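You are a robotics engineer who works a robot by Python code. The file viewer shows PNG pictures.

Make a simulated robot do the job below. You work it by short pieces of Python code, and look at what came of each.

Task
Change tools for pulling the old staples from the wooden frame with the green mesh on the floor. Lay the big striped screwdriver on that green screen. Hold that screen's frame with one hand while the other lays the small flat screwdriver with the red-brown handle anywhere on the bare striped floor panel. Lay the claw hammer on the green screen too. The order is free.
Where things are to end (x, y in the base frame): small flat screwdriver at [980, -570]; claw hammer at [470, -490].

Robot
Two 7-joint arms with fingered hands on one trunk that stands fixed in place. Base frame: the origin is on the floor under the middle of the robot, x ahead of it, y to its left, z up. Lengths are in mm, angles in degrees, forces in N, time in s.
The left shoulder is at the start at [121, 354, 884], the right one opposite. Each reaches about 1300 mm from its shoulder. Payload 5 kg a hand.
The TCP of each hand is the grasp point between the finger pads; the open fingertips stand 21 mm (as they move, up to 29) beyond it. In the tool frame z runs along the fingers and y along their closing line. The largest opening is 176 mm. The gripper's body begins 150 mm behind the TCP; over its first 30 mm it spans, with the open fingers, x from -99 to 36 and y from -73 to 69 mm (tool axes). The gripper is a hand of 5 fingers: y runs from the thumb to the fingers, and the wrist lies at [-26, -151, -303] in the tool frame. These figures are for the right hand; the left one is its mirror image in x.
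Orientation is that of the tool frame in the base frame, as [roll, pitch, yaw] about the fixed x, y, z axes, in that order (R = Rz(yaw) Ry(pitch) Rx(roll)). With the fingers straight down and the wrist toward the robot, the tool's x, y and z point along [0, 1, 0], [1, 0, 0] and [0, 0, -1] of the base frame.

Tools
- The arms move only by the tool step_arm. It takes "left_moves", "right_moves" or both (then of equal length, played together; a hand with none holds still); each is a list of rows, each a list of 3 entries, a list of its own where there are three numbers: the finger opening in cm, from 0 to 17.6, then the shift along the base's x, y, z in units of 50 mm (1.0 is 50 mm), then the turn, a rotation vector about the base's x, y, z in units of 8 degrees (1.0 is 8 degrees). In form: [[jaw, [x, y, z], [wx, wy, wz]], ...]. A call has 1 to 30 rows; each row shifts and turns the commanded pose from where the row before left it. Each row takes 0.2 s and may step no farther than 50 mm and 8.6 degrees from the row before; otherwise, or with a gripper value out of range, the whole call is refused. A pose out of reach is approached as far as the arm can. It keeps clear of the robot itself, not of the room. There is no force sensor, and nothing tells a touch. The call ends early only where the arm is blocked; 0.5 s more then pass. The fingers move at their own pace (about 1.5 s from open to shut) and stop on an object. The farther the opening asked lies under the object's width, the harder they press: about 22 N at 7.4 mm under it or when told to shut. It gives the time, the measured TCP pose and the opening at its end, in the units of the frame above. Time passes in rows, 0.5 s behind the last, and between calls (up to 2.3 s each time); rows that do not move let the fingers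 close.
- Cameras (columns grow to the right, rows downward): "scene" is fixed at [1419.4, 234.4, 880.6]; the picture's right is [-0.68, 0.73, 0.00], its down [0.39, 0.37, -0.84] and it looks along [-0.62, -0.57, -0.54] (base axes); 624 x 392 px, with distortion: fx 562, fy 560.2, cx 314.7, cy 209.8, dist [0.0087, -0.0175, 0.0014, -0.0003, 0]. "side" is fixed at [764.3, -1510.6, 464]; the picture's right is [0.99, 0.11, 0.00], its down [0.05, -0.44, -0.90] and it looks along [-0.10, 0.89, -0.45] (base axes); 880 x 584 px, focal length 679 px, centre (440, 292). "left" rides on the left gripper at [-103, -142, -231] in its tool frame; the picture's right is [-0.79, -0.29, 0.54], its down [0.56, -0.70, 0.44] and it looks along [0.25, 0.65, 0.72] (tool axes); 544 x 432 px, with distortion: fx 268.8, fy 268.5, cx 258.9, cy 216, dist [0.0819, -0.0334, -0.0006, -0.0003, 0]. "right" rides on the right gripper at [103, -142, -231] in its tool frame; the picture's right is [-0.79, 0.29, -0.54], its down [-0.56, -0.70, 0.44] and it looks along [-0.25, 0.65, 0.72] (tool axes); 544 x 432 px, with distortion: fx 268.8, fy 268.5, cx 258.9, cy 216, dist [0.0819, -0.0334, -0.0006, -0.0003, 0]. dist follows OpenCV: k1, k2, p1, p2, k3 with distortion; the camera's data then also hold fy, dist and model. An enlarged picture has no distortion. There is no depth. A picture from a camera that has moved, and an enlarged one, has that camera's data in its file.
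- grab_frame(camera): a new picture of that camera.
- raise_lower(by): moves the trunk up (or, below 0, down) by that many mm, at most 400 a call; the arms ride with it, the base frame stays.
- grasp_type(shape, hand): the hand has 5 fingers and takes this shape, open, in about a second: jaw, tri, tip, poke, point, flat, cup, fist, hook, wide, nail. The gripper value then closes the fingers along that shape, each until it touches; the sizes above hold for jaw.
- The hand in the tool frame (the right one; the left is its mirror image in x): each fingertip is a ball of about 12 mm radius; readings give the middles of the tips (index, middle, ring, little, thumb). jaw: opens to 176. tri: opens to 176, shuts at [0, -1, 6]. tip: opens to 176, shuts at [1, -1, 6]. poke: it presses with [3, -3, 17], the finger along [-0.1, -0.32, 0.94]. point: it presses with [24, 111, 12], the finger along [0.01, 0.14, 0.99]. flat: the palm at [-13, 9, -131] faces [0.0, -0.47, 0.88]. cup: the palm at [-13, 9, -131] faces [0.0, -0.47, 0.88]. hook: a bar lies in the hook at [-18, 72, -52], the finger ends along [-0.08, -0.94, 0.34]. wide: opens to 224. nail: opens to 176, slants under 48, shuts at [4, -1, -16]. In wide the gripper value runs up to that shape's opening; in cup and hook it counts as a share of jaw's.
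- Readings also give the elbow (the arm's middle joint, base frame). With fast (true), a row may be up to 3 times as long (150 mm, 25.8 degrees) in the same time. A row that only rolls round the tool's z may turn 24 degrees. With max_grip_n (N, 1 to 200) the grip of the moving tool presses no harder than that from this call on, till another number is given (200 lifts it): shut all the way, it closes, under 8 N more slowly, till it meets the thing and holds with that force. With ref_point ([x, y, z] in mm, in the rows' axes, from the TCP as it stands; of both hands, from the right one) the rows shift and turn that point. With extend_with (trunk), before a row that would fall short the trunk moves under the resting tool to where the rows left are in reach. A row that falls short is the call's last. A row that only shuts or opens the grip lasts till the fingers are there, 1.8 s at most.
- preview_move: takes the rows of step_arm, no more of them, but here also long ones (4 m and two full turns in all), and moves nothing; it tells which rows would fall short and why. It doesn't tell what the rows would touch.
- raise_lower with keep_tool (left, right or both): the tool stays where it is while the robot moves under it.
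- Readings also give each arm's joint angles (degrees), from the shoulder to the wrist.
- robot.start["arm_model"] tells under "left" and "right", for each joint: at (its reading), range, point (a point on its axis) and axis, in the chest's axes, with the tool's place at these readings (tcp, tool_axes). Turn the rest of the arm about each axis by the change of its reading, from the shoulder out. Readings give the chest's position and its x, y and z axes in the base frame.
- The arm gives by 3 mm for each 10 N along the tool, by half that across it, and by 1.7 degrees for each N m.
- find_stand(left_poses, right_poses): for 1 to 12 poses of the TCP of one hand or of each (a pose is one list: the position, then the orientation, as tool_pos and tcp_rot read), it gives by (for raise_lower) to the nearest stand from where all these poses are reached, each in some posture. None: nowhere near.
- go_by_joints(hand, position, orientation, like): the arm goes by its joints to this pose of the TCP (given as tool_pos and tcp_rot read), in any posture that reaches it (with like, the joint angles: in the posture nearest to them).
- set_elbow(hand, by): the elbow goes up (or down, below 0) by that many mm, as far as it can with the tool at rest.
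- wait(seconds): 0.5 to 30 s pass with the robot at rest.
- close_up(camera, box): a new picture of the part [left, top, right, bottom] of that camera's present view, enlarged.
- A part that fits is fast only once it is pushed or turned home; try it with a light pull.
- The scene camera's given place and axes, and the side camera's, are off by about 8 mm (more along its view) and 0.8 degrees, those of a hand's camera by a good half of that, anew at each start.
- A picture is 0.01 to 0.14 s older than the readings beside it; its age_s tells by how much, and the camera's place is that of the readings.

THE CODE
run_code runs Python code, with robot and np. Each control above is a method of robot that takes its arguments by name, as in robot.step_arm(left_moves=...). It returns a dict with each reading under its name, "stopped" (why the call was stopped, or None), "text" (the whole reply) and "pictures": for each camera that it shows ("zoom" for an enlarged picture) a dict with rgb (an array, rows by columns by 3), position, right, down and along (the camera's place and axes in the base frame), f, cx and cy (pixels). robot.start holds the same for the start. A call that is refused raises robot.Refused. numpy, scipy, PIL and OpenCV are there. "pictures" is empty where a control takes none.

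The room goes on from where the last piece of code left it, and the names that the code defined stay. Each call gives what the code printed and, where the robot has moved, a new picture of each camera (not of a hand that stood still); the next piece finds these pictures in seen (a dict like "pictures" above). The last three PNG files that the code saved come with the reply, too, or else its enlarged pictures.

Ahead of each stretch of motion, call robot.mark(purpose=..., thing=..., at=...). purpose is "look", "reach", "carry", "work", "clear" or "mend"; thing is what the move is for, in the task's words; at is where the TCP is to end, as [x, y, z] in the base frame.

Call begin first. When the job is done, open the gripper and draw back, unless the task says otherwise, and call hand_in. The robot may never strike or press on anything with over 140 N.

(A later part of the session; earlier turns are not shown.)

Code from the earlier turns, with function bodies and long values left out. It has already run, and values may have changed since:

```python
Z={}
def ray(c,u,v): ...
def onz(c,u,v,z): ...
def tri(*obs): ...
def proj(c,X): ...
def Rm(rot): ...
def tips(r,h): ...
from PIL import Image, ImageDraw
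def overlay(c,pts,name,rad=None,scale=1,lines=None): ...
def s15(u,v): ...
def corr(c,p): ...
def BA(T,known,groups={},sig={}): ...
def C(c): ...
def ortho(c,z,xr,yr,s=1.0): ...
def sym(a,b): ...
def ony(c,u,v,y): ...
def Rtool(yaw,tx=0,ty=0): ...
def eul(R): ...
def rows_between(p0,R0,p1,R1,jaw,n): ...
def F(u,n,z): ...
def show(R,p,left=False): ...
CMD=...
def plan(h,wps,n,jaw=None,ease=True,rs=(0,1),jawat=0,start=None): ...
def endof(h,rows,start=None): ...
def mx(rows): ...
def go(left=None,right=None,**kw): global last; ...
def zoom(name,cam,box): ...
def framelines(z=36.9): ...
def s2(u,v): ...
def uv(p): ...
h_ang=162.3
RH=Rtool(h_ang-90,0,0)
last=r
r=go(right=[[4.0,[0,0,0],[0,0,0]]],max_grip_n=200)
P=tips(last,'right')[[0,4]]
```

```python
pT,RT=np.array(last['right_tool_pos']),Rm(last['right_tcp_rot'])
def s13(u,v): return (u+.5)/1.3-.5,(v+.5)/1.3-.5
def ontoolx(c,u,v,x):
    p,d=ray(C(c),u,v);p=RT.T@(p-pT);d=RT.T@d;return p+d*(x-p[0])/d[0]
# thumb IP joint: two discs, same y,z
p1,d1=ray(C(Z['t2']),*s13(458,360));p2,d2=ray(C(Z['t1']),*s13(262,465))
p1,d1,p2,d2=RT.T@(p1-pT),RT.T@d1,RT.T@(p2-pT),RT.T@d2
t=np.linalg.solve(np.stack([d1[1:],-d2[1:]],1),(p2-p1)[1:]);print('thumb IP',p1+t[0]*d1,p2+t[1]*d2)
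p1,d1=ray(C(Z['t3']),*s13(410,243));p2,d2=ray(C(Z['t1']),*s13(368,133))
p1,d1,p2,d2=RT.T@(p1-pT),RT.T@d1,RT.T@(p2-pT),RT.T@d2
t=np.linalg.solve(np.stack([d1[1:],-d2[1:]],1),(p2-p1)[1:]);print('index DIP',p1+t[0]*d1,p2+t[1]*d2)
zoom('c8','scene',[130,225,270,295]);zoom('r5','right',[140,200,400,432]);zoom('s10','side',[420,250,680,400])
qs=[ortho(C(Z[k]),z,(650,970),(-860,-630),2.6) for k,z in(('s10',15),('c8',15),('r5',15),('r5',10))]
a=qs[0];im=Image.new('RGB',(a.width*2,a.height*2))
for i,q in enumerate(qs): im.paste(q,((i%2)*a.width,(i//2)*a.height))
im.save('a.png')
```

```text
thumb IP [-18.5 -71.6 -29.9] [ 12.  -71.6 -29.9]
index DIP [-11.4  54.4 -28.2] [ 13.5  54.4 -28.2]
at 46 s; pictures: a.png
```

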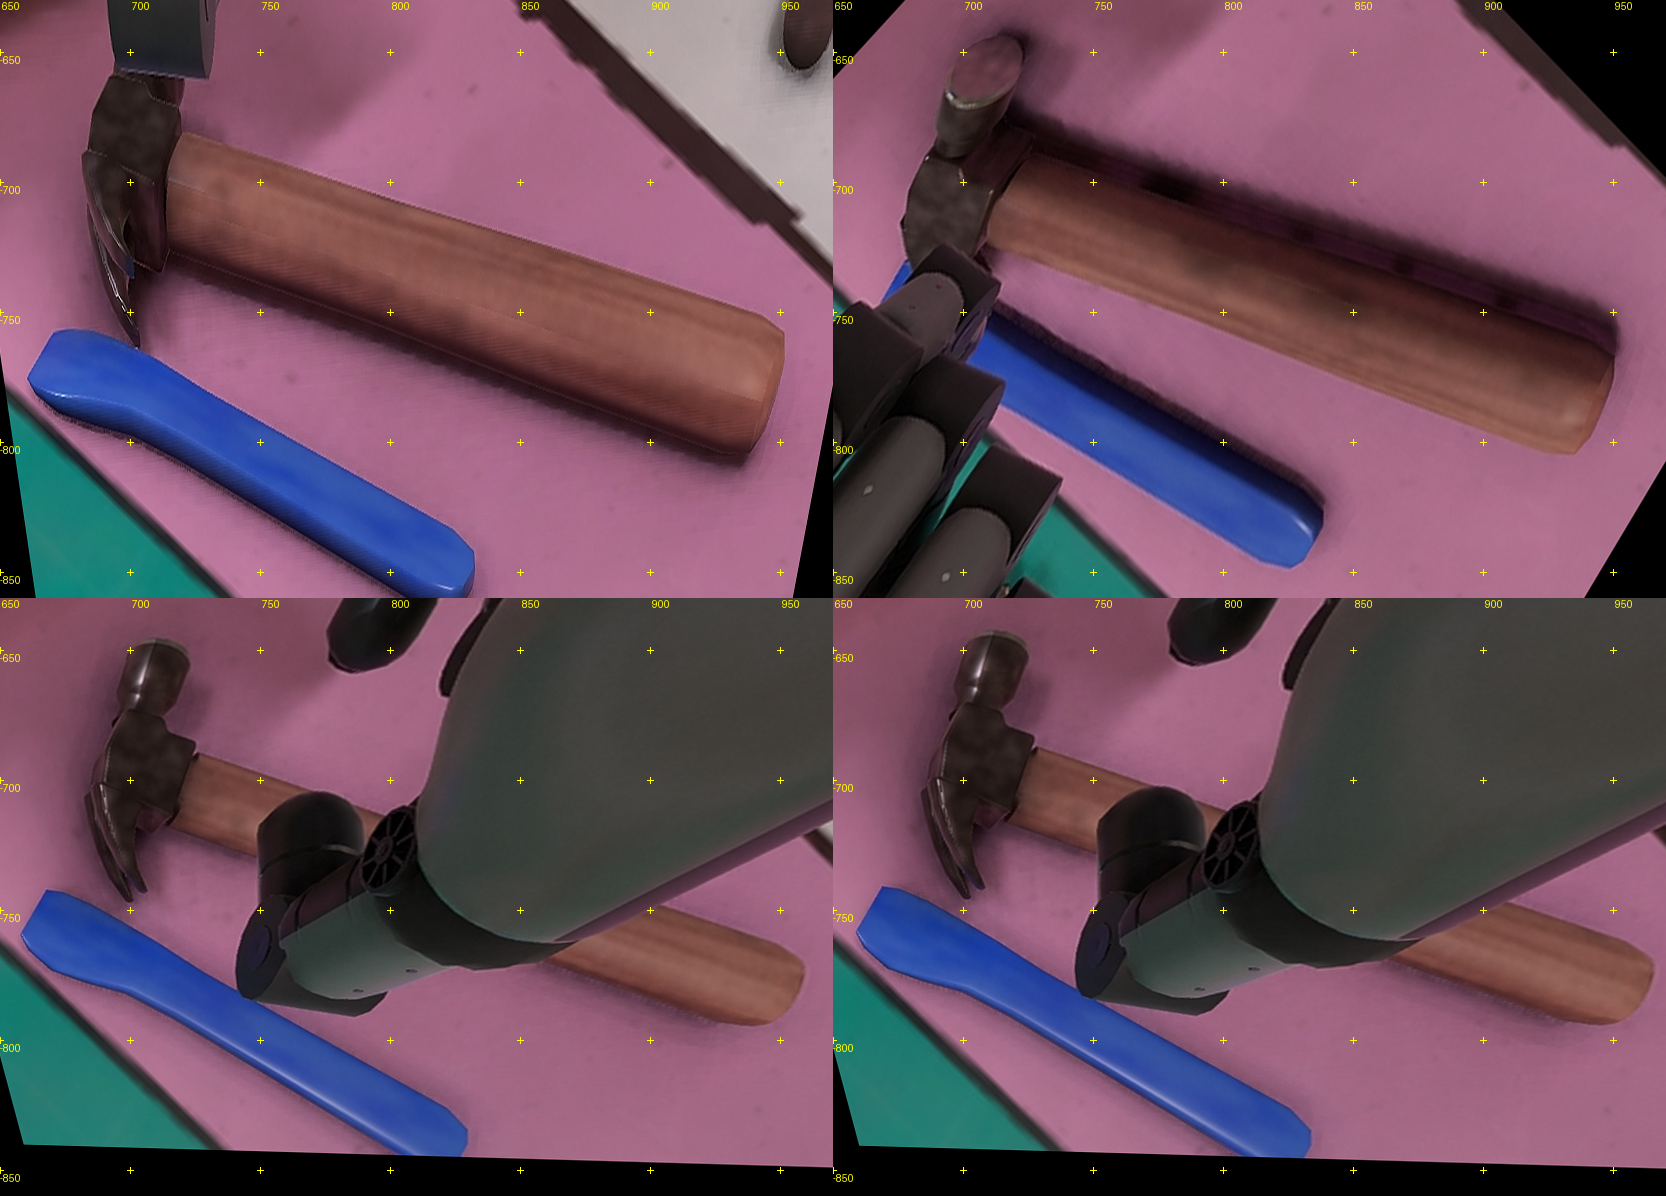

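```python
h_ang=161.2;h_a=np.array([np.cos(np.radians(h_ang)),np.sin(np.radians(h_ang)),0])
RH=Rtool(h_ang-90,-1,0);PH=np.array([741.3,-711.6,2.0])
rows=plan('right',[PH+[0,0,35],PH,RH],8,rs=(0,0.5))
pv=robot.preview_move(right_moves=rows)['text'];print(pv)
if pv.startswith('every'):
    robot.mark(purpose='mend',thing="claw hammer",at=list(map(float,PH)))
    r=go(right=rows)
    r=go(right=[[0,[0,0,0],[0,0,0]]]+[[0,[0,0,0],[0,0,0]]]*2,max_grip_n=20);print(r['right_fingertips'])
    zoom('t1','right',[190,200,350,370]);zoom('t2','side',[440,275,550,350]);zoom('t3','scene',[205,235,265,280]);
```

```text
every row is in reach
right fingertips at the last pose, as now bent (base frame): [[748.0, -679.0, 17.0], [753.0, -725.0, 85.0], [778.0, -739.0, 99.0], [795.0, -747.0, 110.0], [727.0, -744.0, 18.0]]
stopped None clock 47.9
left pos [638.5, -70.9, 218.0] err [-1.5 -0.9 -2. ] [-0.  -0.1  0.3] gap 56.5 joints [59.2, 15.0, -70.7, 113.6, 5.3, -84.4, 51.1] elbow [402.5, 450.8, 419.2]
right pos [741.9, -711.9, 1.5] err [ 0.6 -0.3 -0.5] [0.2 0.2 0.1] gap 39.5 joints [56.6, 41.8, -22.6, 35.7, 92.8, -74.4, -109.9] elbow [351.2, -675.5, 510.1]
  tips tool [[2.5, 32.4, -14.3], [-15.4, -6.9, -82.2], [3.1, -33.5, -16.7]] 
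  base [[749.9, -680.7, 16.4], [754.0, -725.0, 83.5], [728.2, -743.0, 17.6]]
stopped None clock 50.0
left pos [638.5, -71.0, 217.8] err [-1.5 -1.  -2.2] [ 0.  -0.1  0.3] gap 56.5 joints [59.2, 14.9, -70.8, 113.5, 5.2, -84.5, 51.1] elbow [400.1, 446.7, 417.8]
right pos [741.1, -712.0, 2.0] err [-0.2 -0.4  0. ] [-0.1  0.3  0. ] gap 24.2 joints [56.5, 41.7, -22.5, 35.6, 92.7, -74.1, -109.9] elbow [347.1, -674.0, 516.2]
  tips tool [[3.8, 22.5, -16.1], [-15.6, -6.1, -101.1], [3.5, -26.5, -17.4]] 
  base [[744.7, -689.7, 18.4], [753.8, -724.3, 102.9], [729.2, -736.2, 19.0]]
[[3.8, 22.5, -16.1], [-15.6, -6.1, -101.1], [-42.5, -10.8, -113.0], [-63.4, -11.3, -121.7], [3.5, -26.5, -17.4]]
at 50 s; pictures: scene, right, side, 149_zoom.png, 150_zoom.png, 151_zoom.png
```

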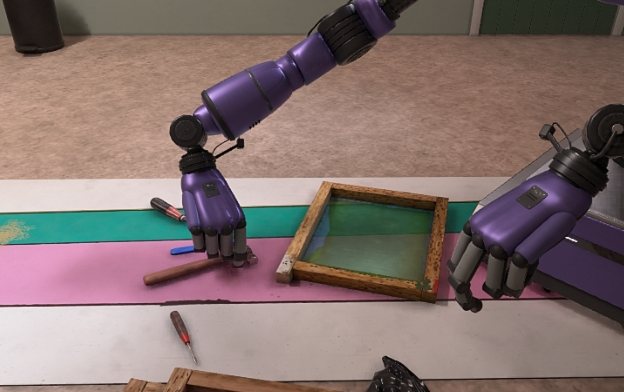

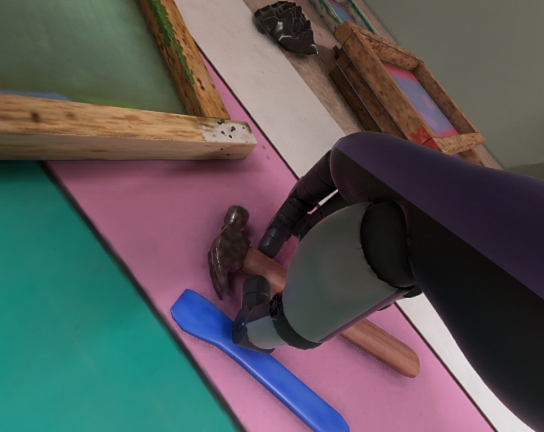

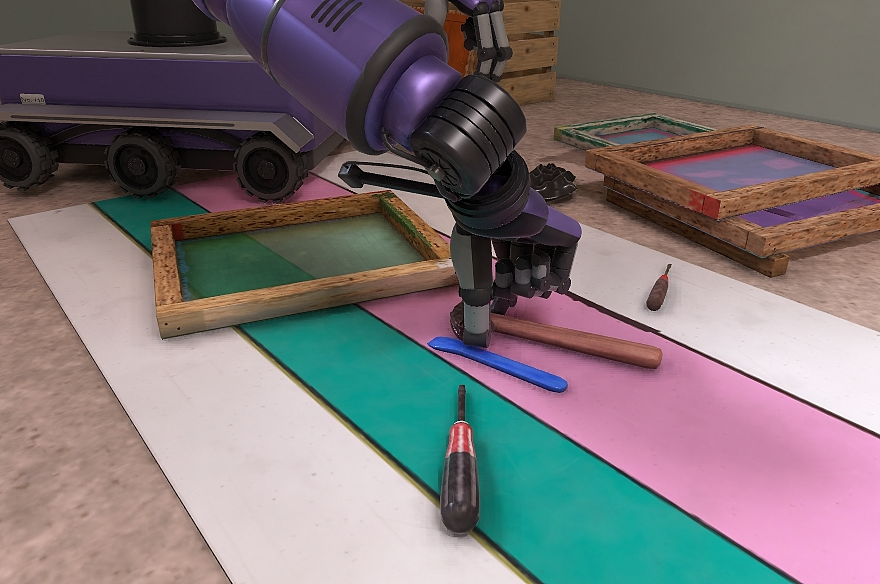

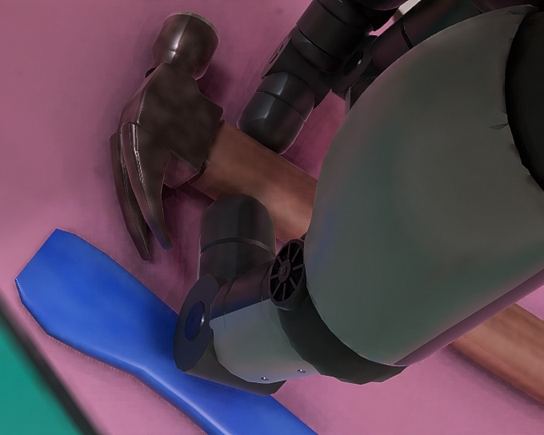

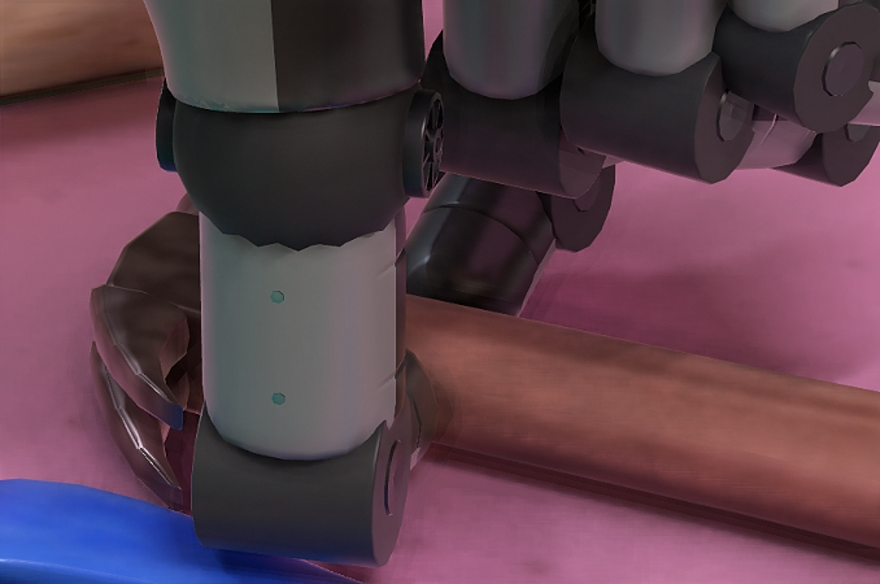

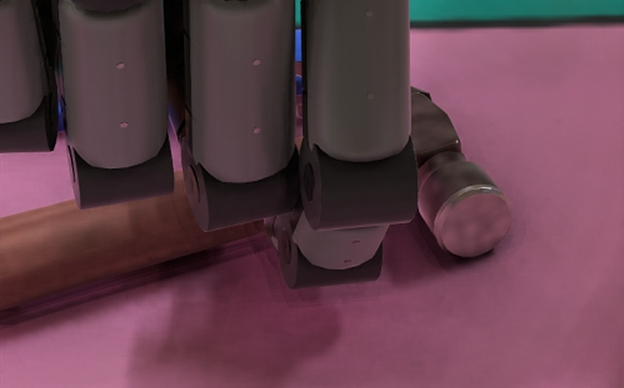

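```python
z3=[0,0,0]
r=go(right=[[3.1,z3,z3],[3.1,[0,0,-2/50],z3],[3.1,[0,0,-1.7/50],z3],[0,z3,z3],[0,z3,z3],[0,z3,z3]],max_grip_n=20);print(r['right_fingertips'])
```

```text
stopped None clock 52.6
left pos [638.5, -70.9, 217.9] err [-1.5 -0.9 -2.1] [ 0.  -0.1  0.3] gap 56.5 joints [59.2, 14.9, -70.8, 113.5, 5.2, -84.5, 51.1] elbow [400.1, 446.7, 417.8]
right pos [741.1, -711.4, 0.4] err [-0.2  0.2  2.1] [0.  0.3 0. ] gap 26.1 joints [56.8, 41.4, -22.6, 35.1, 92.6, -74.2, -110.2] elbow [354.3, -674.6, 514.1]
  tips tool [[4.3, 24.1, -17.0], [-15.2, -7.8, -94.3], [3.1, -24.6, -18.2]] 
  base [[744.8, -687.5, 17.8], [753.0, -725.2, 94.5], [730.2, -734.0, 18.2]]
[[4.3, 24.1, -17.0], [-15.2, -7.8, -94.3], [-42.9, -11.9, -106.8], [-62.9, -11.9, -115.8], [3.1, -24.6, -18.2]]
at 53 s; pictures: scene, side
```

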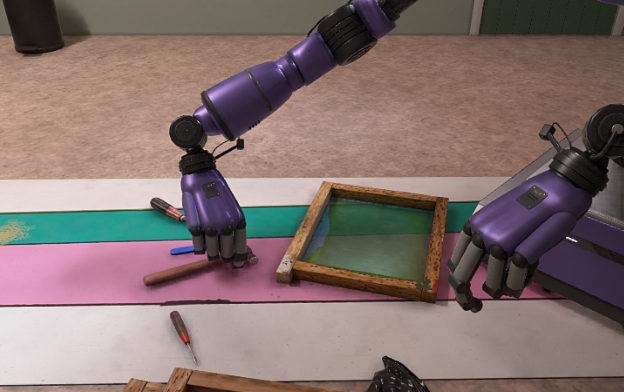

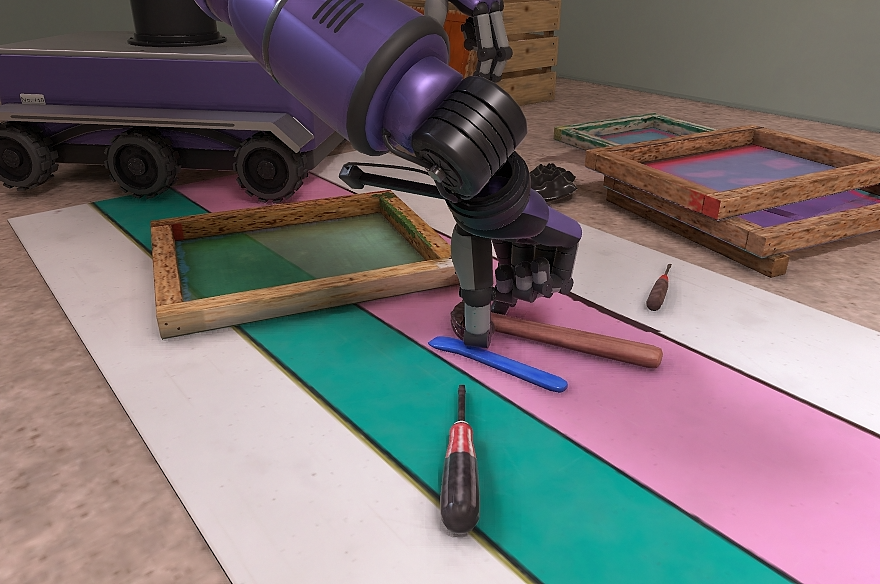

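```python
robot.mark(purpose='carry',thing="claw hammer",at=[487,-461,5])
r=go(right=[[0,[0,0,d/50],[0,0,0]] for d in(1,3,4,6,7,6,3)]);print(r['right_fingertips'])
zoom('t1','right',[170,200,430,400]);zoom('t2','side',[430,250,680,390]);zoom('t3','scene',[130,215,280,300]);
```

```text
stopped None clock 54.5
left pos [638.5, -71.0, 217.8] err [-1.5 -1.  -2.2] [ 0.  -0.1  0.3] gap 56.5 joints [59.2, 15.0, -70.6, 113.7, 5.3, -84.5, 51.1] elbow [401.5, 446.1, 416.9]
right pos [741.8, -712.0, 28.2] err [ 0.5 -0.4 -0.1] [-0.   0.2  0.1] gap 19.5 joints [54.3, 44.8, -23.4, 42.9, 94.5, -74.0, -105.2] elbow [329.0, -696.8, 519.3]
  tips tool [[3.9, 22.5, -16.4], [-14.9, -3.9, -102.2], [2.9, -24.2, -15.3]] 
  base [[745.3, -689.7, 45.0], [754.5, -722.1, 130.3], [731.3, -734.2, 43.1]]
[[3.9, 22.5, -16.4], [-14.9, -3.9, -102.2], [-43.9, -8.1, -115.3], [-64.2, -9.8, -123.5], [2.9, -24.2, -15.3]]
at 54 s; pictures: scene, right, side, 156_zoom.png, 157_zoom.png, 158_zoom.png
```

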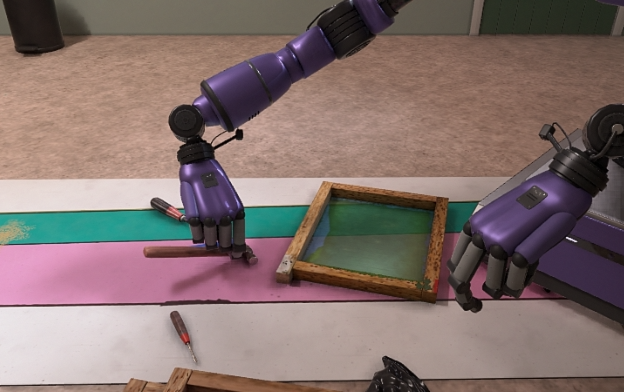

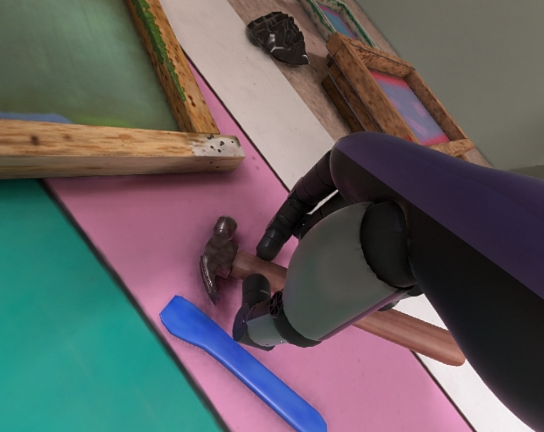

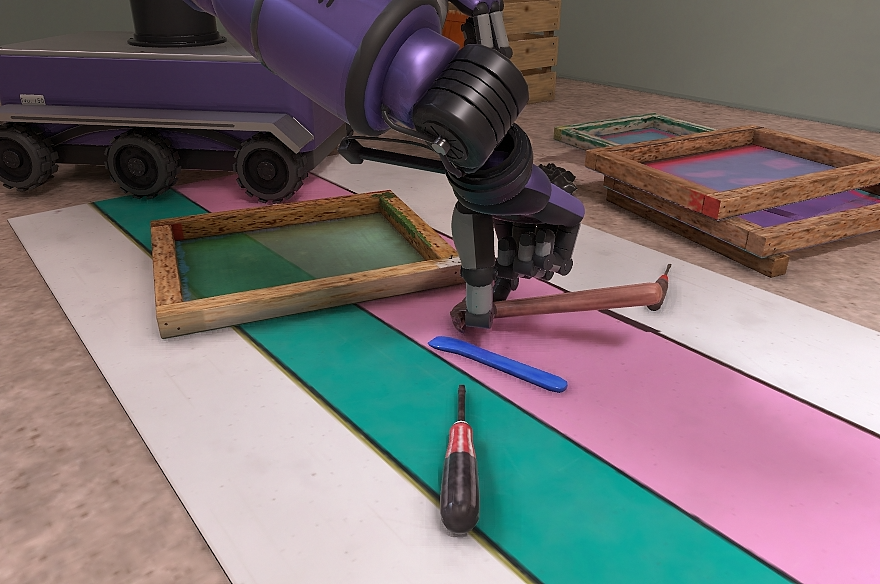

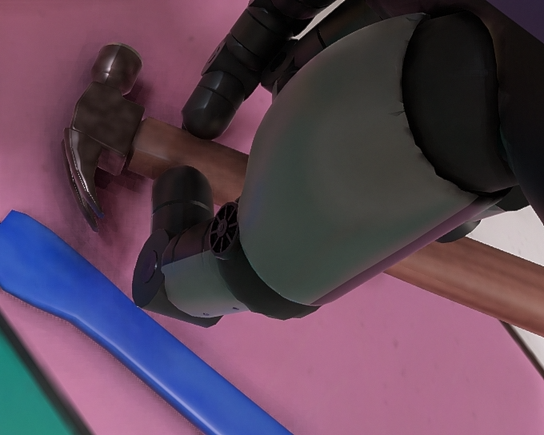

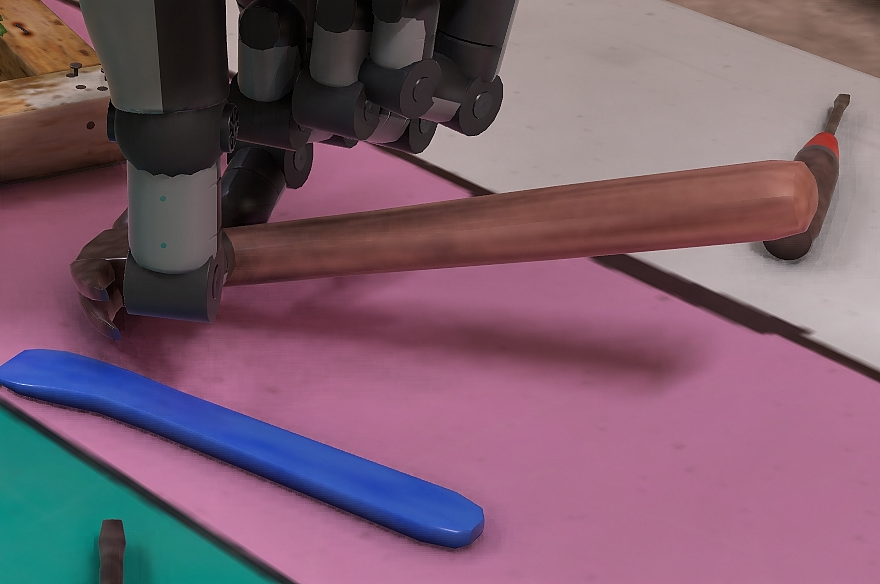

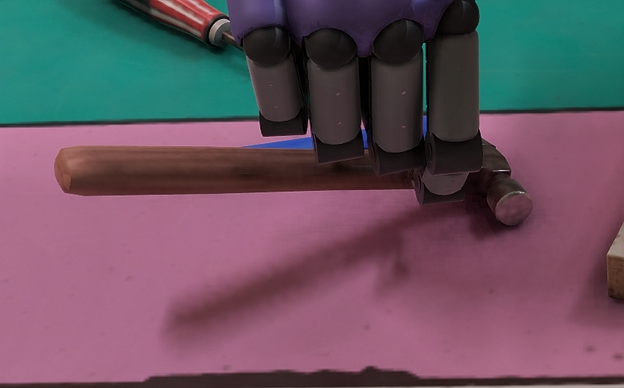

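```python
butt,e=tri((C(Z['t2']),812,199),(C(Z['t3']),62,171));print('butt',butt,e)
face,e=tri((C(Z['t3']),514,208),(C(Z['t1']),121,52));print('face~',face,e)
claw,e=tri((C(Z['t2']),104,298),(C(Z['t1']),101,214));print('upper claw',claw,e)
claw2,e=tri((C(Z['t2']),118,339),(C(Z['t1']),96,229));print('lower claw',claw2,e)
print('before: claws',tri((C(Z['s10']),160*0+ 0,0),(C(Z['r5']),0,0))[1]*0)
pm=tips(last,'right')[[0,4]].mean(0);print('pinch',pm,'to butt',np.linalg.norm(butt-pm),np.degrees(np.arcsin((butt-pm)[2]/np.linalg.norm(butt-pm))))
zoom('t4','right',[185,205,305,315]);zoom('t5','scene',[215,230,265,275]);zoom('t6','side',[435,275,535,350]);
```

```text
butt [ 934.7 -776.1  101.1] [1.5 1.5]
face~ [ 709.5 -652.8   17.7] [1.9 1.9]
upper claw [ 698.8 -741.9   30.1] [0.4 0.4]
lower claw [ 704.2 -743.6   13.9] [0.3 0.3]
before: claws [0. 0.]
pinch [ 738.3 -712.    44. ] to butt 214.31827367907897 15.440096976494443
at 54 s; pictures: 160_zoom.png, 161_zoom.png, 162_zoom.png
```

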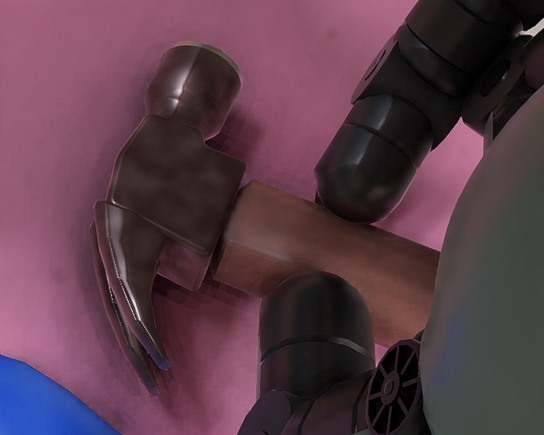

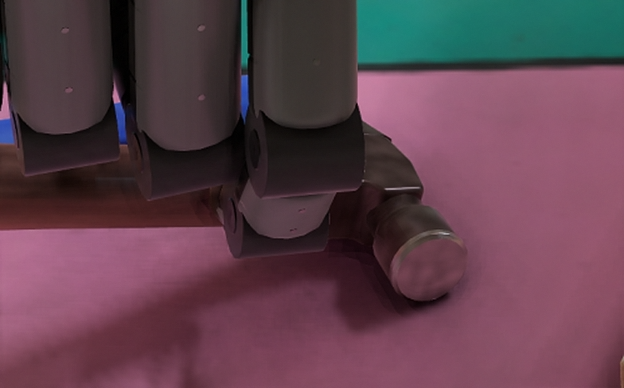

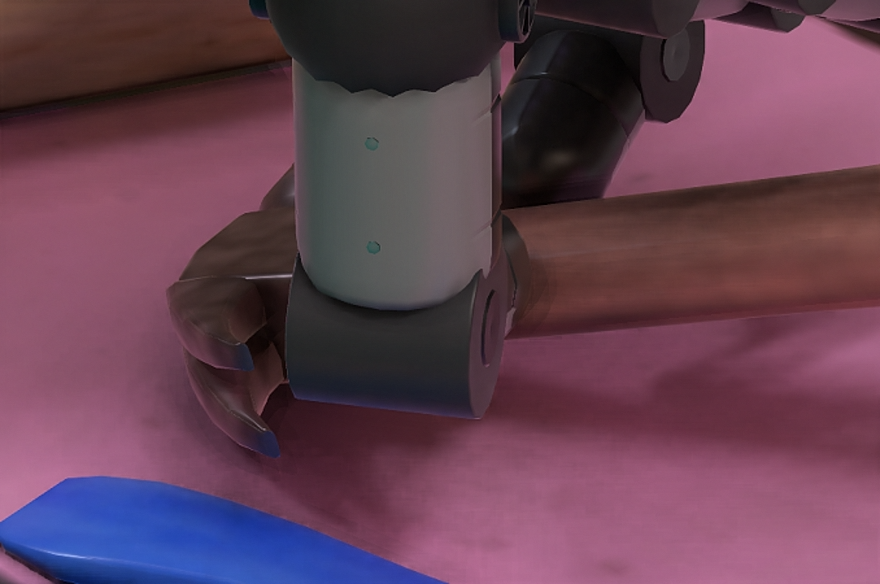

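```python
pT,RT=np.array(last['right_tool_pos']),Rm(last['right_tcp_rot'])
def plane(c,a,b):
    p,d=ray(C(c),*a);_,e=ray(C(c),*b);n=np.cross(d,e);n/=np.linalg.norm(n);return p,n
def midplane(c,a1,b1,a2,b2):
    p,n=plane(c,a1,b1);_,m=plane(c,a2,b2);m=m*np.sign(m@n);return p,(n+m)/np.linalg.norm(n+m),n,m
pl_=[midplane(Z['t6'],(530,207),(878,167),(530,336),(878,306)),midplane(Z['t4'],(255,182),(435,251),(217,281),(425,348)),midplane(Z['t3'],(100,146),(245,148),(100,195),(300,190))]
for x in (3.5,-10,-30):
    A=[RT[:,0]]+[q[1] for q in pl_];b=[RT[:,0]@pT+x]+[q[1]@q[0] for q in pl_]
    for sel in([0,1,2],[0,1,3],[0,1,2,3]):
        Xh=np.linalg.lstsq(np.array(A)[sel],np.array(b)[sel],rcond=None)[0]
        print(x,sel,'tool',RT.T@(Xh-pT),'base',Xh,'halfwidths',[round(abs(q[2]@(Xh-q[0])),1) for q in pl_])
P=tips(last,'right')[[0,4]]
for k in ['t4','t5','t6']: overlay(C(Z[k]),P,k+'.png',rad=12,scale=1.3)
```

```text
3.5 [0, 1, 2] tool [ 3.5  1.7 -3.2] base [ 739.  -709.3   31.4] halfwidths [np.float64(10.9), np.float64(12.8), np.float64(12.8)]
3.5 [0, 1, 3] tool [ 3.5 -0.2 -4.1] base [ 738.4 -711.1   32.3] halfwidths [np.float64(10.8), np.float64(13.9), np.float64(11.2)]
3.5 [0, 1, 2, 3] tool [ 3.5  0.7 -4.2] base [ 738.7 -710.3   32.5] halfwidths [np.float64(10.3), np.float64(13.1), np.float64(11.5)]
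-10 [0, 1, 2] tool [-10.    2.7  -7.3] base [ 752.1 -712.8   35.5] halfwidths [np.float64(11.0), np.float64(12.5), np.float64(13.8)]
-10 [0, 1, 3] tool [-10.   -0.1  -8.6] base [ 751.2 -715.5   36.8] halfwidths [np.float64(10.9), np.float64(14.2), np.float64(11.4)]
-10 [0, 1, 2, 3] tool [-10.    1.2  -8.9] base [ 751.6 -714.3   37.1] halfwidths [np.float64(10.2), np.float64(13.0), np.float64(11.8)]
-30 [0, 1, 2] tool [-30.    4.1 -13.4] base [ 771.5 -717.9   41.6] halfwidths [np.float64(11.1), np.float64(12.0), np.float64(15.3)]
-30 [0, 1, 3] tool [-30.   -0.  -15.4] base [ 770.2 -721.9   43.5] halfwidths [np.float64(11.1), np.float64(14.5), np.float64(11.6)]
-30 [0, 1, 2, 3] tool [-30.    1.9 -15.7] base [ 770.7 -720.1   43.9] halfwidths [np.float64(10.0), np.float64(12.7), np.float64(12.3)]
at 54 s; pictures: t4.png, t5.png, t6.png
```

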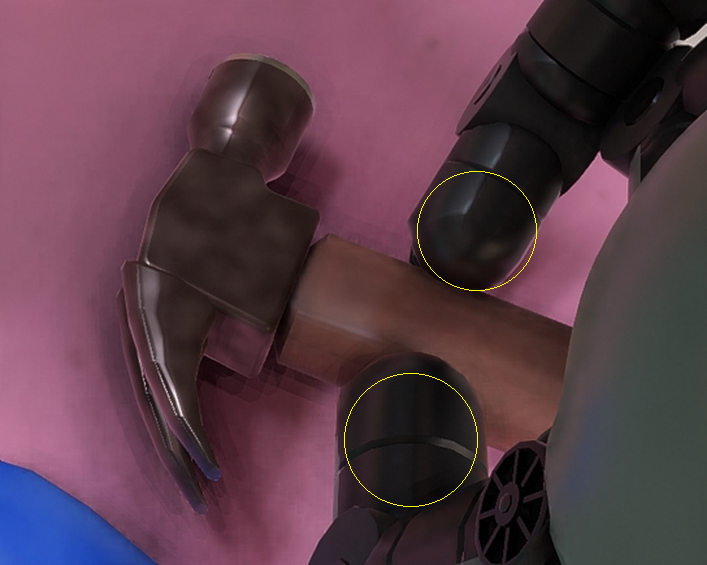

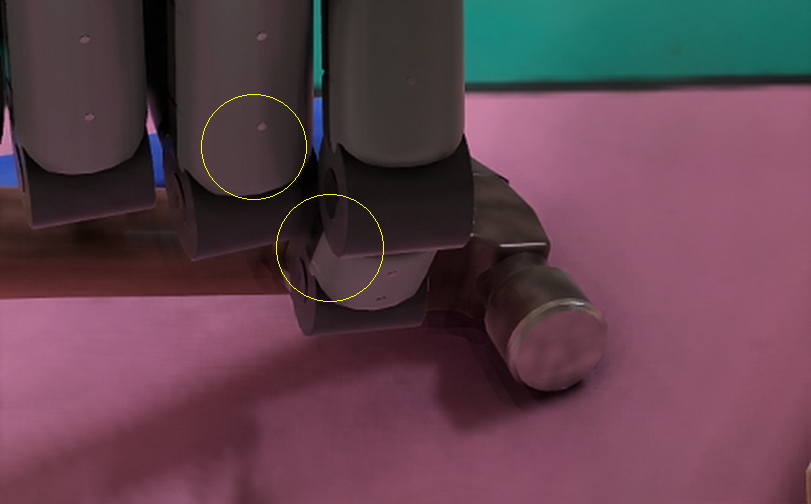

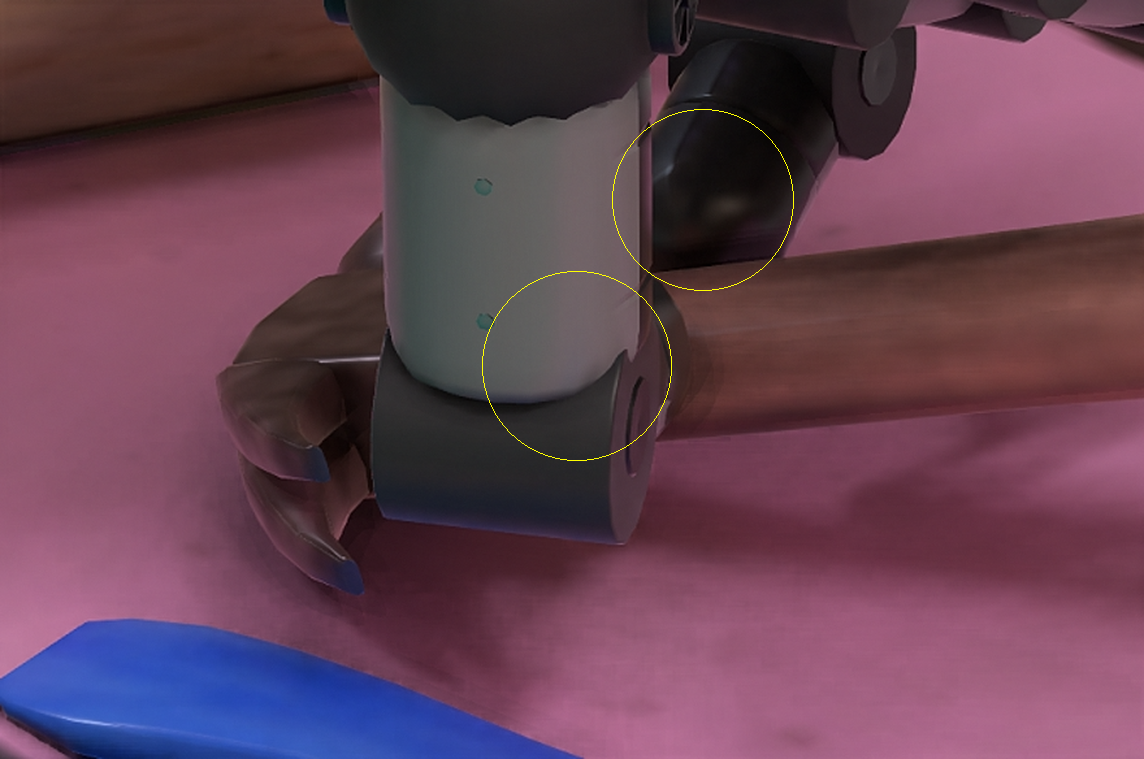

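```python
robot.mark(purpose='mend',thing="claw hammer",at=[732,-708,0])
r=go(right=[[0,[0,0,d/50],z3] for d in(-4,-6,-5,-3)]+[[3.5,z3,z3],[3.5,[0,0,-3/50],z3]])
zoom('t4','right',[185,205,325,335]);zoom('c8','scene',[130,225,270,295]);zoom('s10','side',[420,250,680,400])
qs=[ortho(C(Z[k]),z,(660,860),(-800,-630),4) for k,z in(('t4',26),('t4',15),('s10',15),('c8',15))]
a=qs[0];im=Image.new('RGB',(a.width*2,a.height*2))
for i,q in enumerate(qs): im.paste(q,((i%2)*a.width,(i//2)*a.height))
im.save('a.png')
overlay(C(Z['t4']),tips(last,'right')[[0,4]],'b.png',rad=12,scale=1.5)
```

```text
stopped None clock 57.0
left pos [638.5, -71.0, 217.8] err [-1.5 -1.  -2.2] [ 0.  -0.1  0.3] gap 56.5 joints [59.2, 15.0, -70.6, 113.7, 5.3, -84.5, 51.1] elbow [401.5, 446.1, 416.9]
right pos [742.6, -712.6, 7.6] err [ 1.3 -1.   0.3] [0.  0.3 0.1] gap 35.4 joints [56.3, 42.6, -23.6, 37.5, 93.7, -74.0, -108.6] elbow [341.2, -679.6, 515.0]
  tips tool [[3.5, 31.1, -14.4], [-15.3, -7.4, -82.7], [3.3, -31.3, -17.6]] 
  base [[749.3, -682.3, 22.5], [754.7, -725.9, 90.1], [729.4, -741.5, 24.7]]
at 57 s; pictures: scene, right, side, a.png, b.png
```

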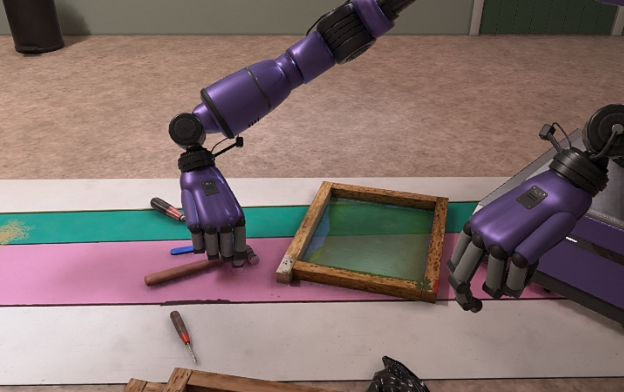

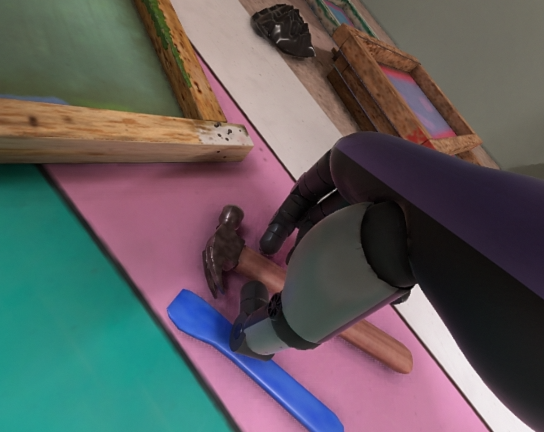

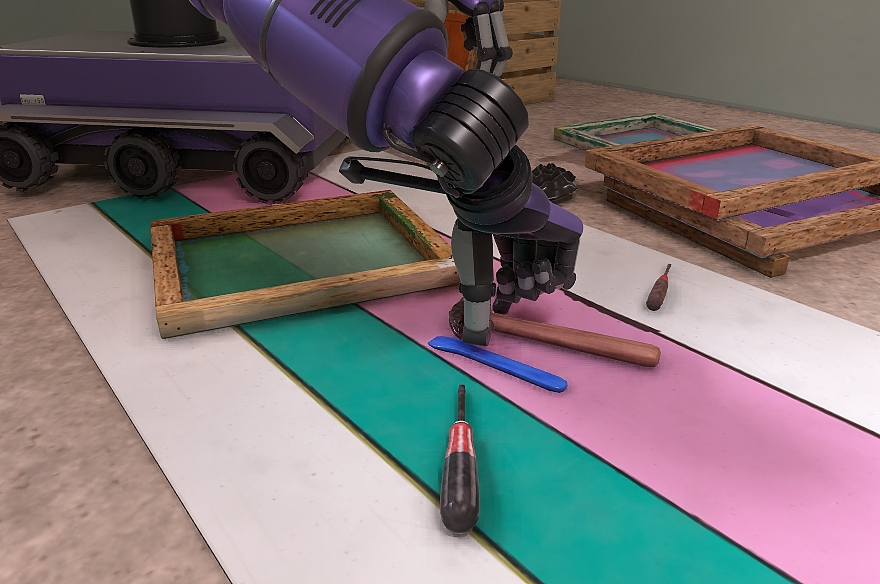

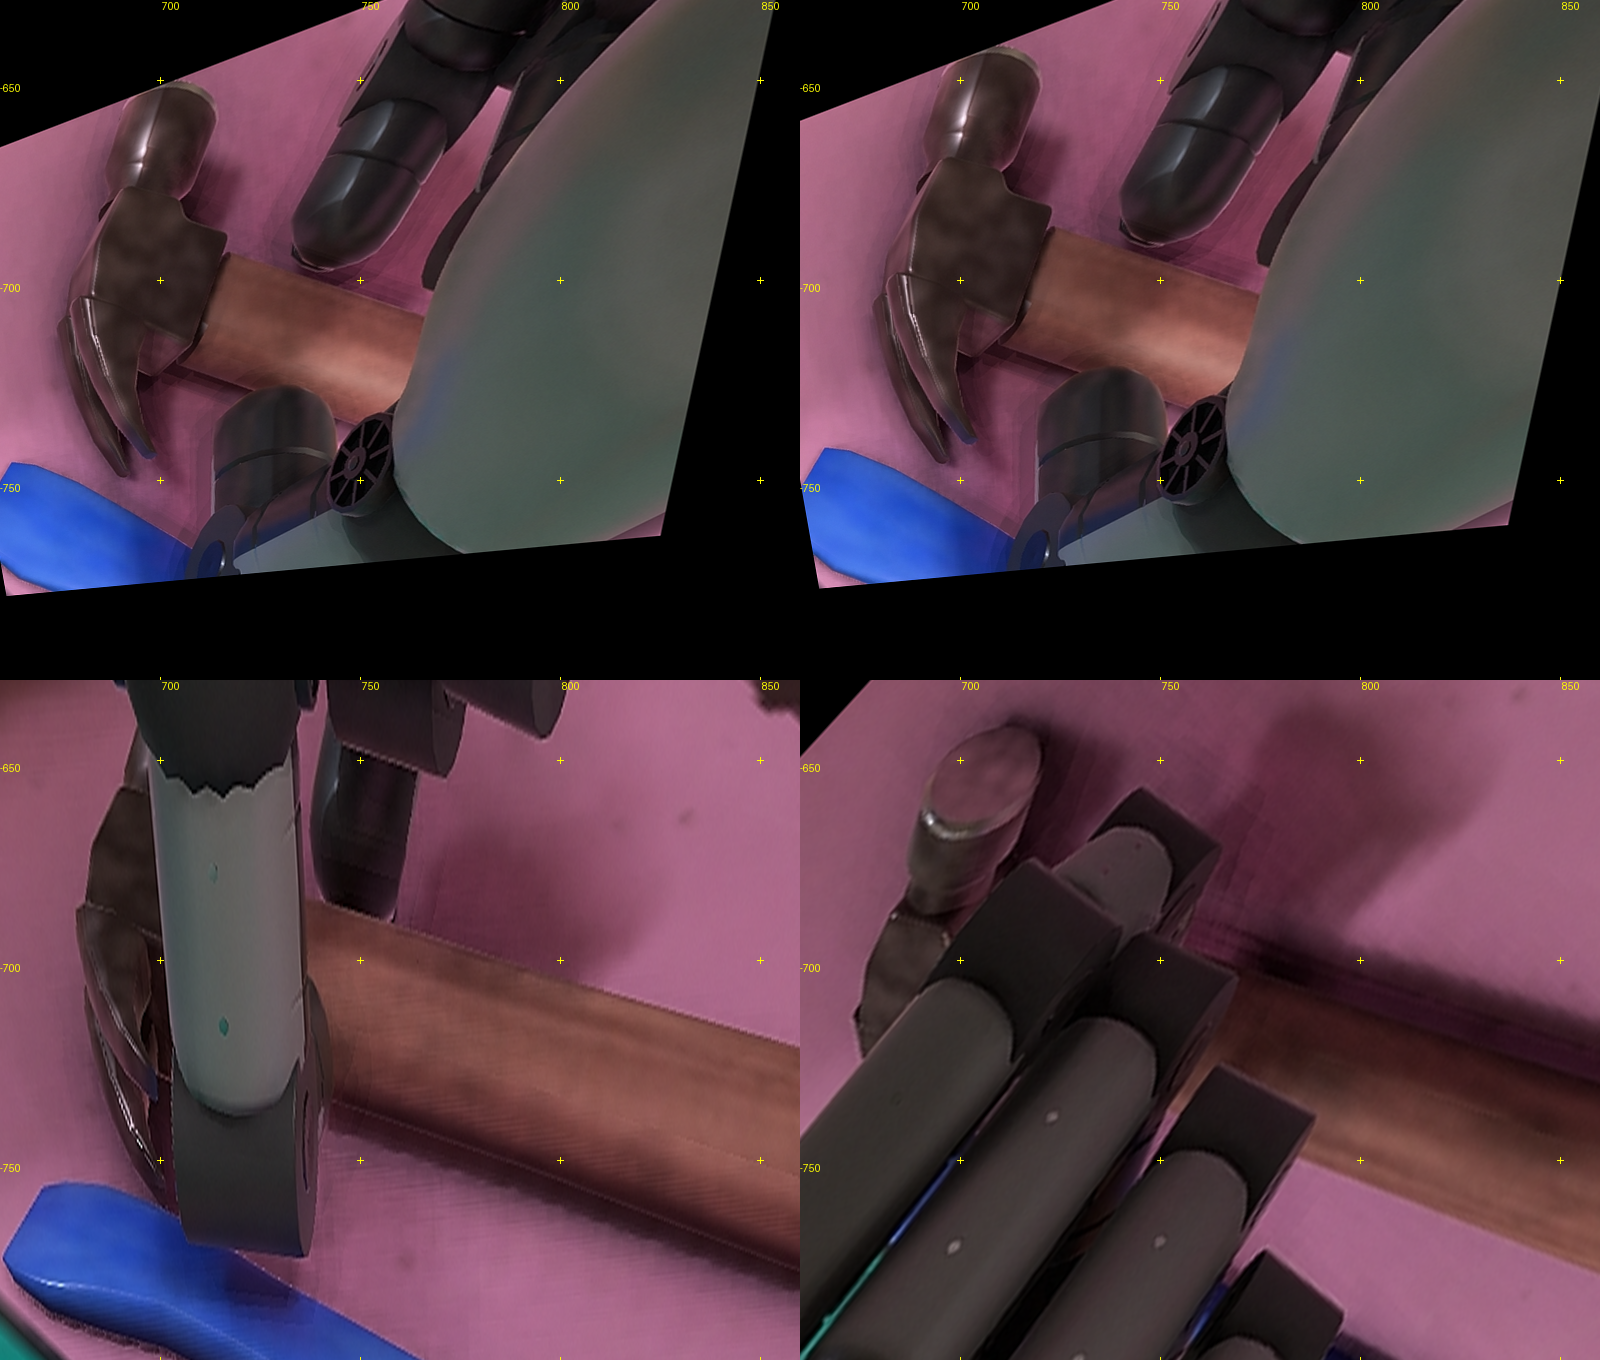

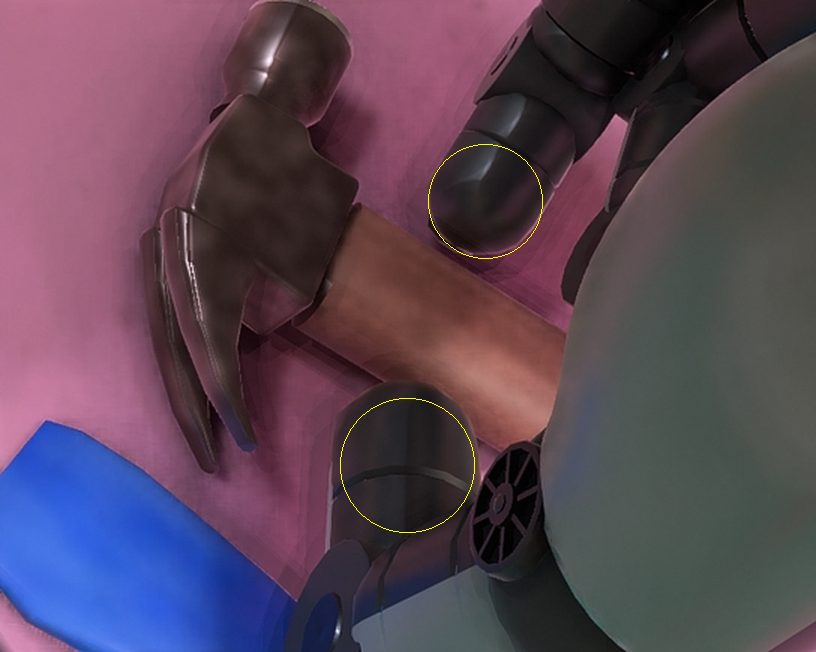

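```python
PH=np.array([729.0,-707.6,-1.2]);RH=CMD['right'][1]
rows=plan('right',[PH+[1.5,-0.5,5],PH,RH],4,ease=False)
r=go(right=rows+[[0,z3,z3]]*7,max_grip_n=24);print(r['right_fingertips'])
zoom('t4','right',[185,205,325,335]);
```

```text
stopped None clock 60.1
left pos [638.5, -71.0, 217.9] err [-1.5 -1.  -2.1] [ 0.  -0.1  0.3] gap 56.5 joints [59.3, 14.8, -70.7, 113.6, 5.2, -84.6, 51.1] elbow [401.6, 446.6, 418.8]
right pos [728.1, -707.5, 2.3] err [-0.9  0.1  3.5] [ 0.   0.1 -0.1] gap 25.3 joints [53.6, 43.1, -22.7, 39.9, 94.3, -73.1, -108.1] elbow [328.2, -684.0, 510.4]
  tips tool [[3.5, 23.6, -16.2], [-15.5, -6.1, -100.4], [2.7, -24.2, -17.6]] 
  base [[732.4, -684.3, 18.9], [740.4, -720.0, 102.6], [717.6, -729.8, 19.5]]
[[3.5, 23.6, -16.2], [-15.5, -6.1, -100.4], [-43.8, -10.0, -113.6], [-64.9, -10.4, -122.0], [2.7, -24.2, -17.6]]
at 60 s; pictures: scene, right, side, 169_zoom.png
```

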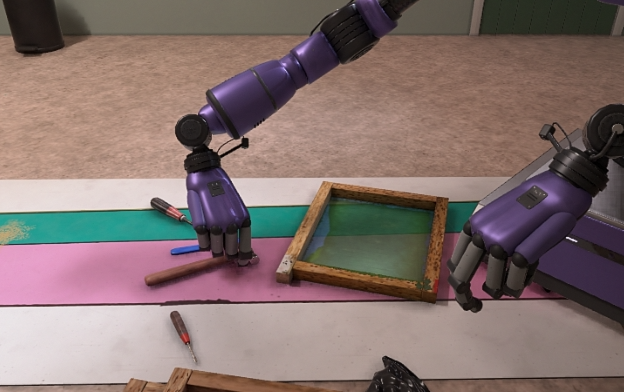

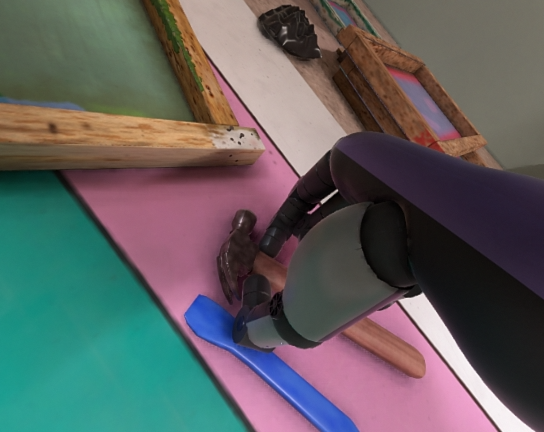

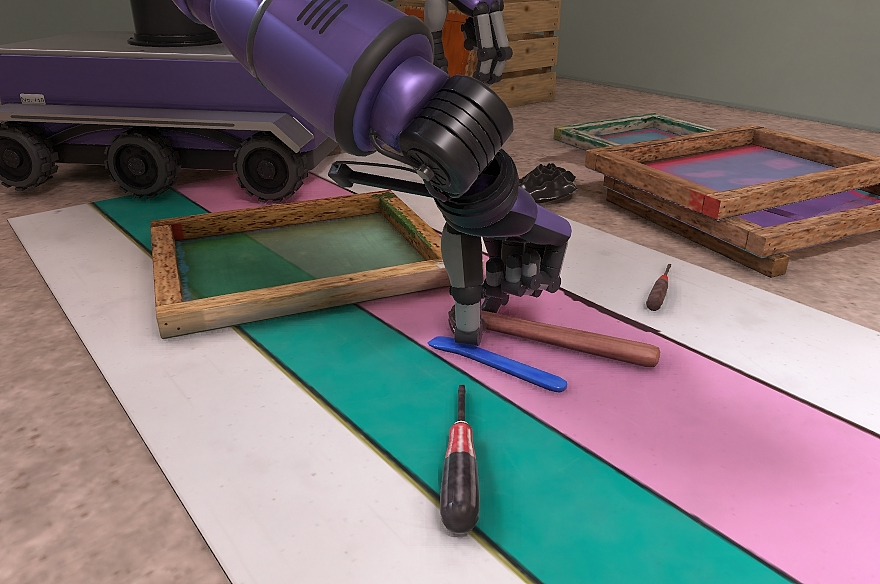

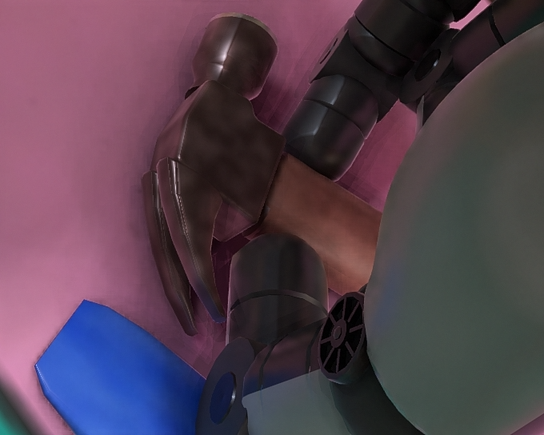

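```python
robot.mark(purpose='carry',thing="claw hammer",at=[495,-450,10])
r=go(right=[[0,[0,0,d/50],[0,0,0]] for d in(3,4,5,6,7,7,4)]);print(r['right_fingertips'])
zoom('t1','right',[185,205,325,335]);zoom('t2','side',[430,250,680,390]);zoom('t3','scene',[130,215,280,300]);
```

```text
stopped None clock 62.0
left pos [638.5, -71.0, 217.8] err [-1.5 -1.  -2.2] [ 0.  -0.1  0.3] gap 56.5 joints [59.2, 15.0, -70.6, 113.7, 5.3, -84.5, 51.1] elbow [402.8, 448.5, 420.9]
right pos [728.3, -708.1, 35.0] err [-0.7 -0.5  0.2] [-0.2  0.2  0.1] gap 20.1 joints [50.5, 46.3, -21.5, 48.6, 94.6, -73.5, -102.5] elbow [303.0, -706.4, 516.4]
  tips tool [[4.1, 22.7, -14.9], [-15.0, -4.5, -103.2], [3.1, -24.8, -17.3]] 
  base [[731.7, -685.5, 50.2], [740.8, -718.6, 138.1], [717.4, -730.8, 52.0]]
[[4.1, 22.7, -14.9], [-15.0, -4.5, -103.2], [-42.8, -7.6, -113.6], [-64.9, -9.7, -123.8], [3.1, -24.8, -17.3]]
at 62 s; pictures: scene, right, side, 172_zoom.png, 173_zoom.png, 174_zoom.png
```

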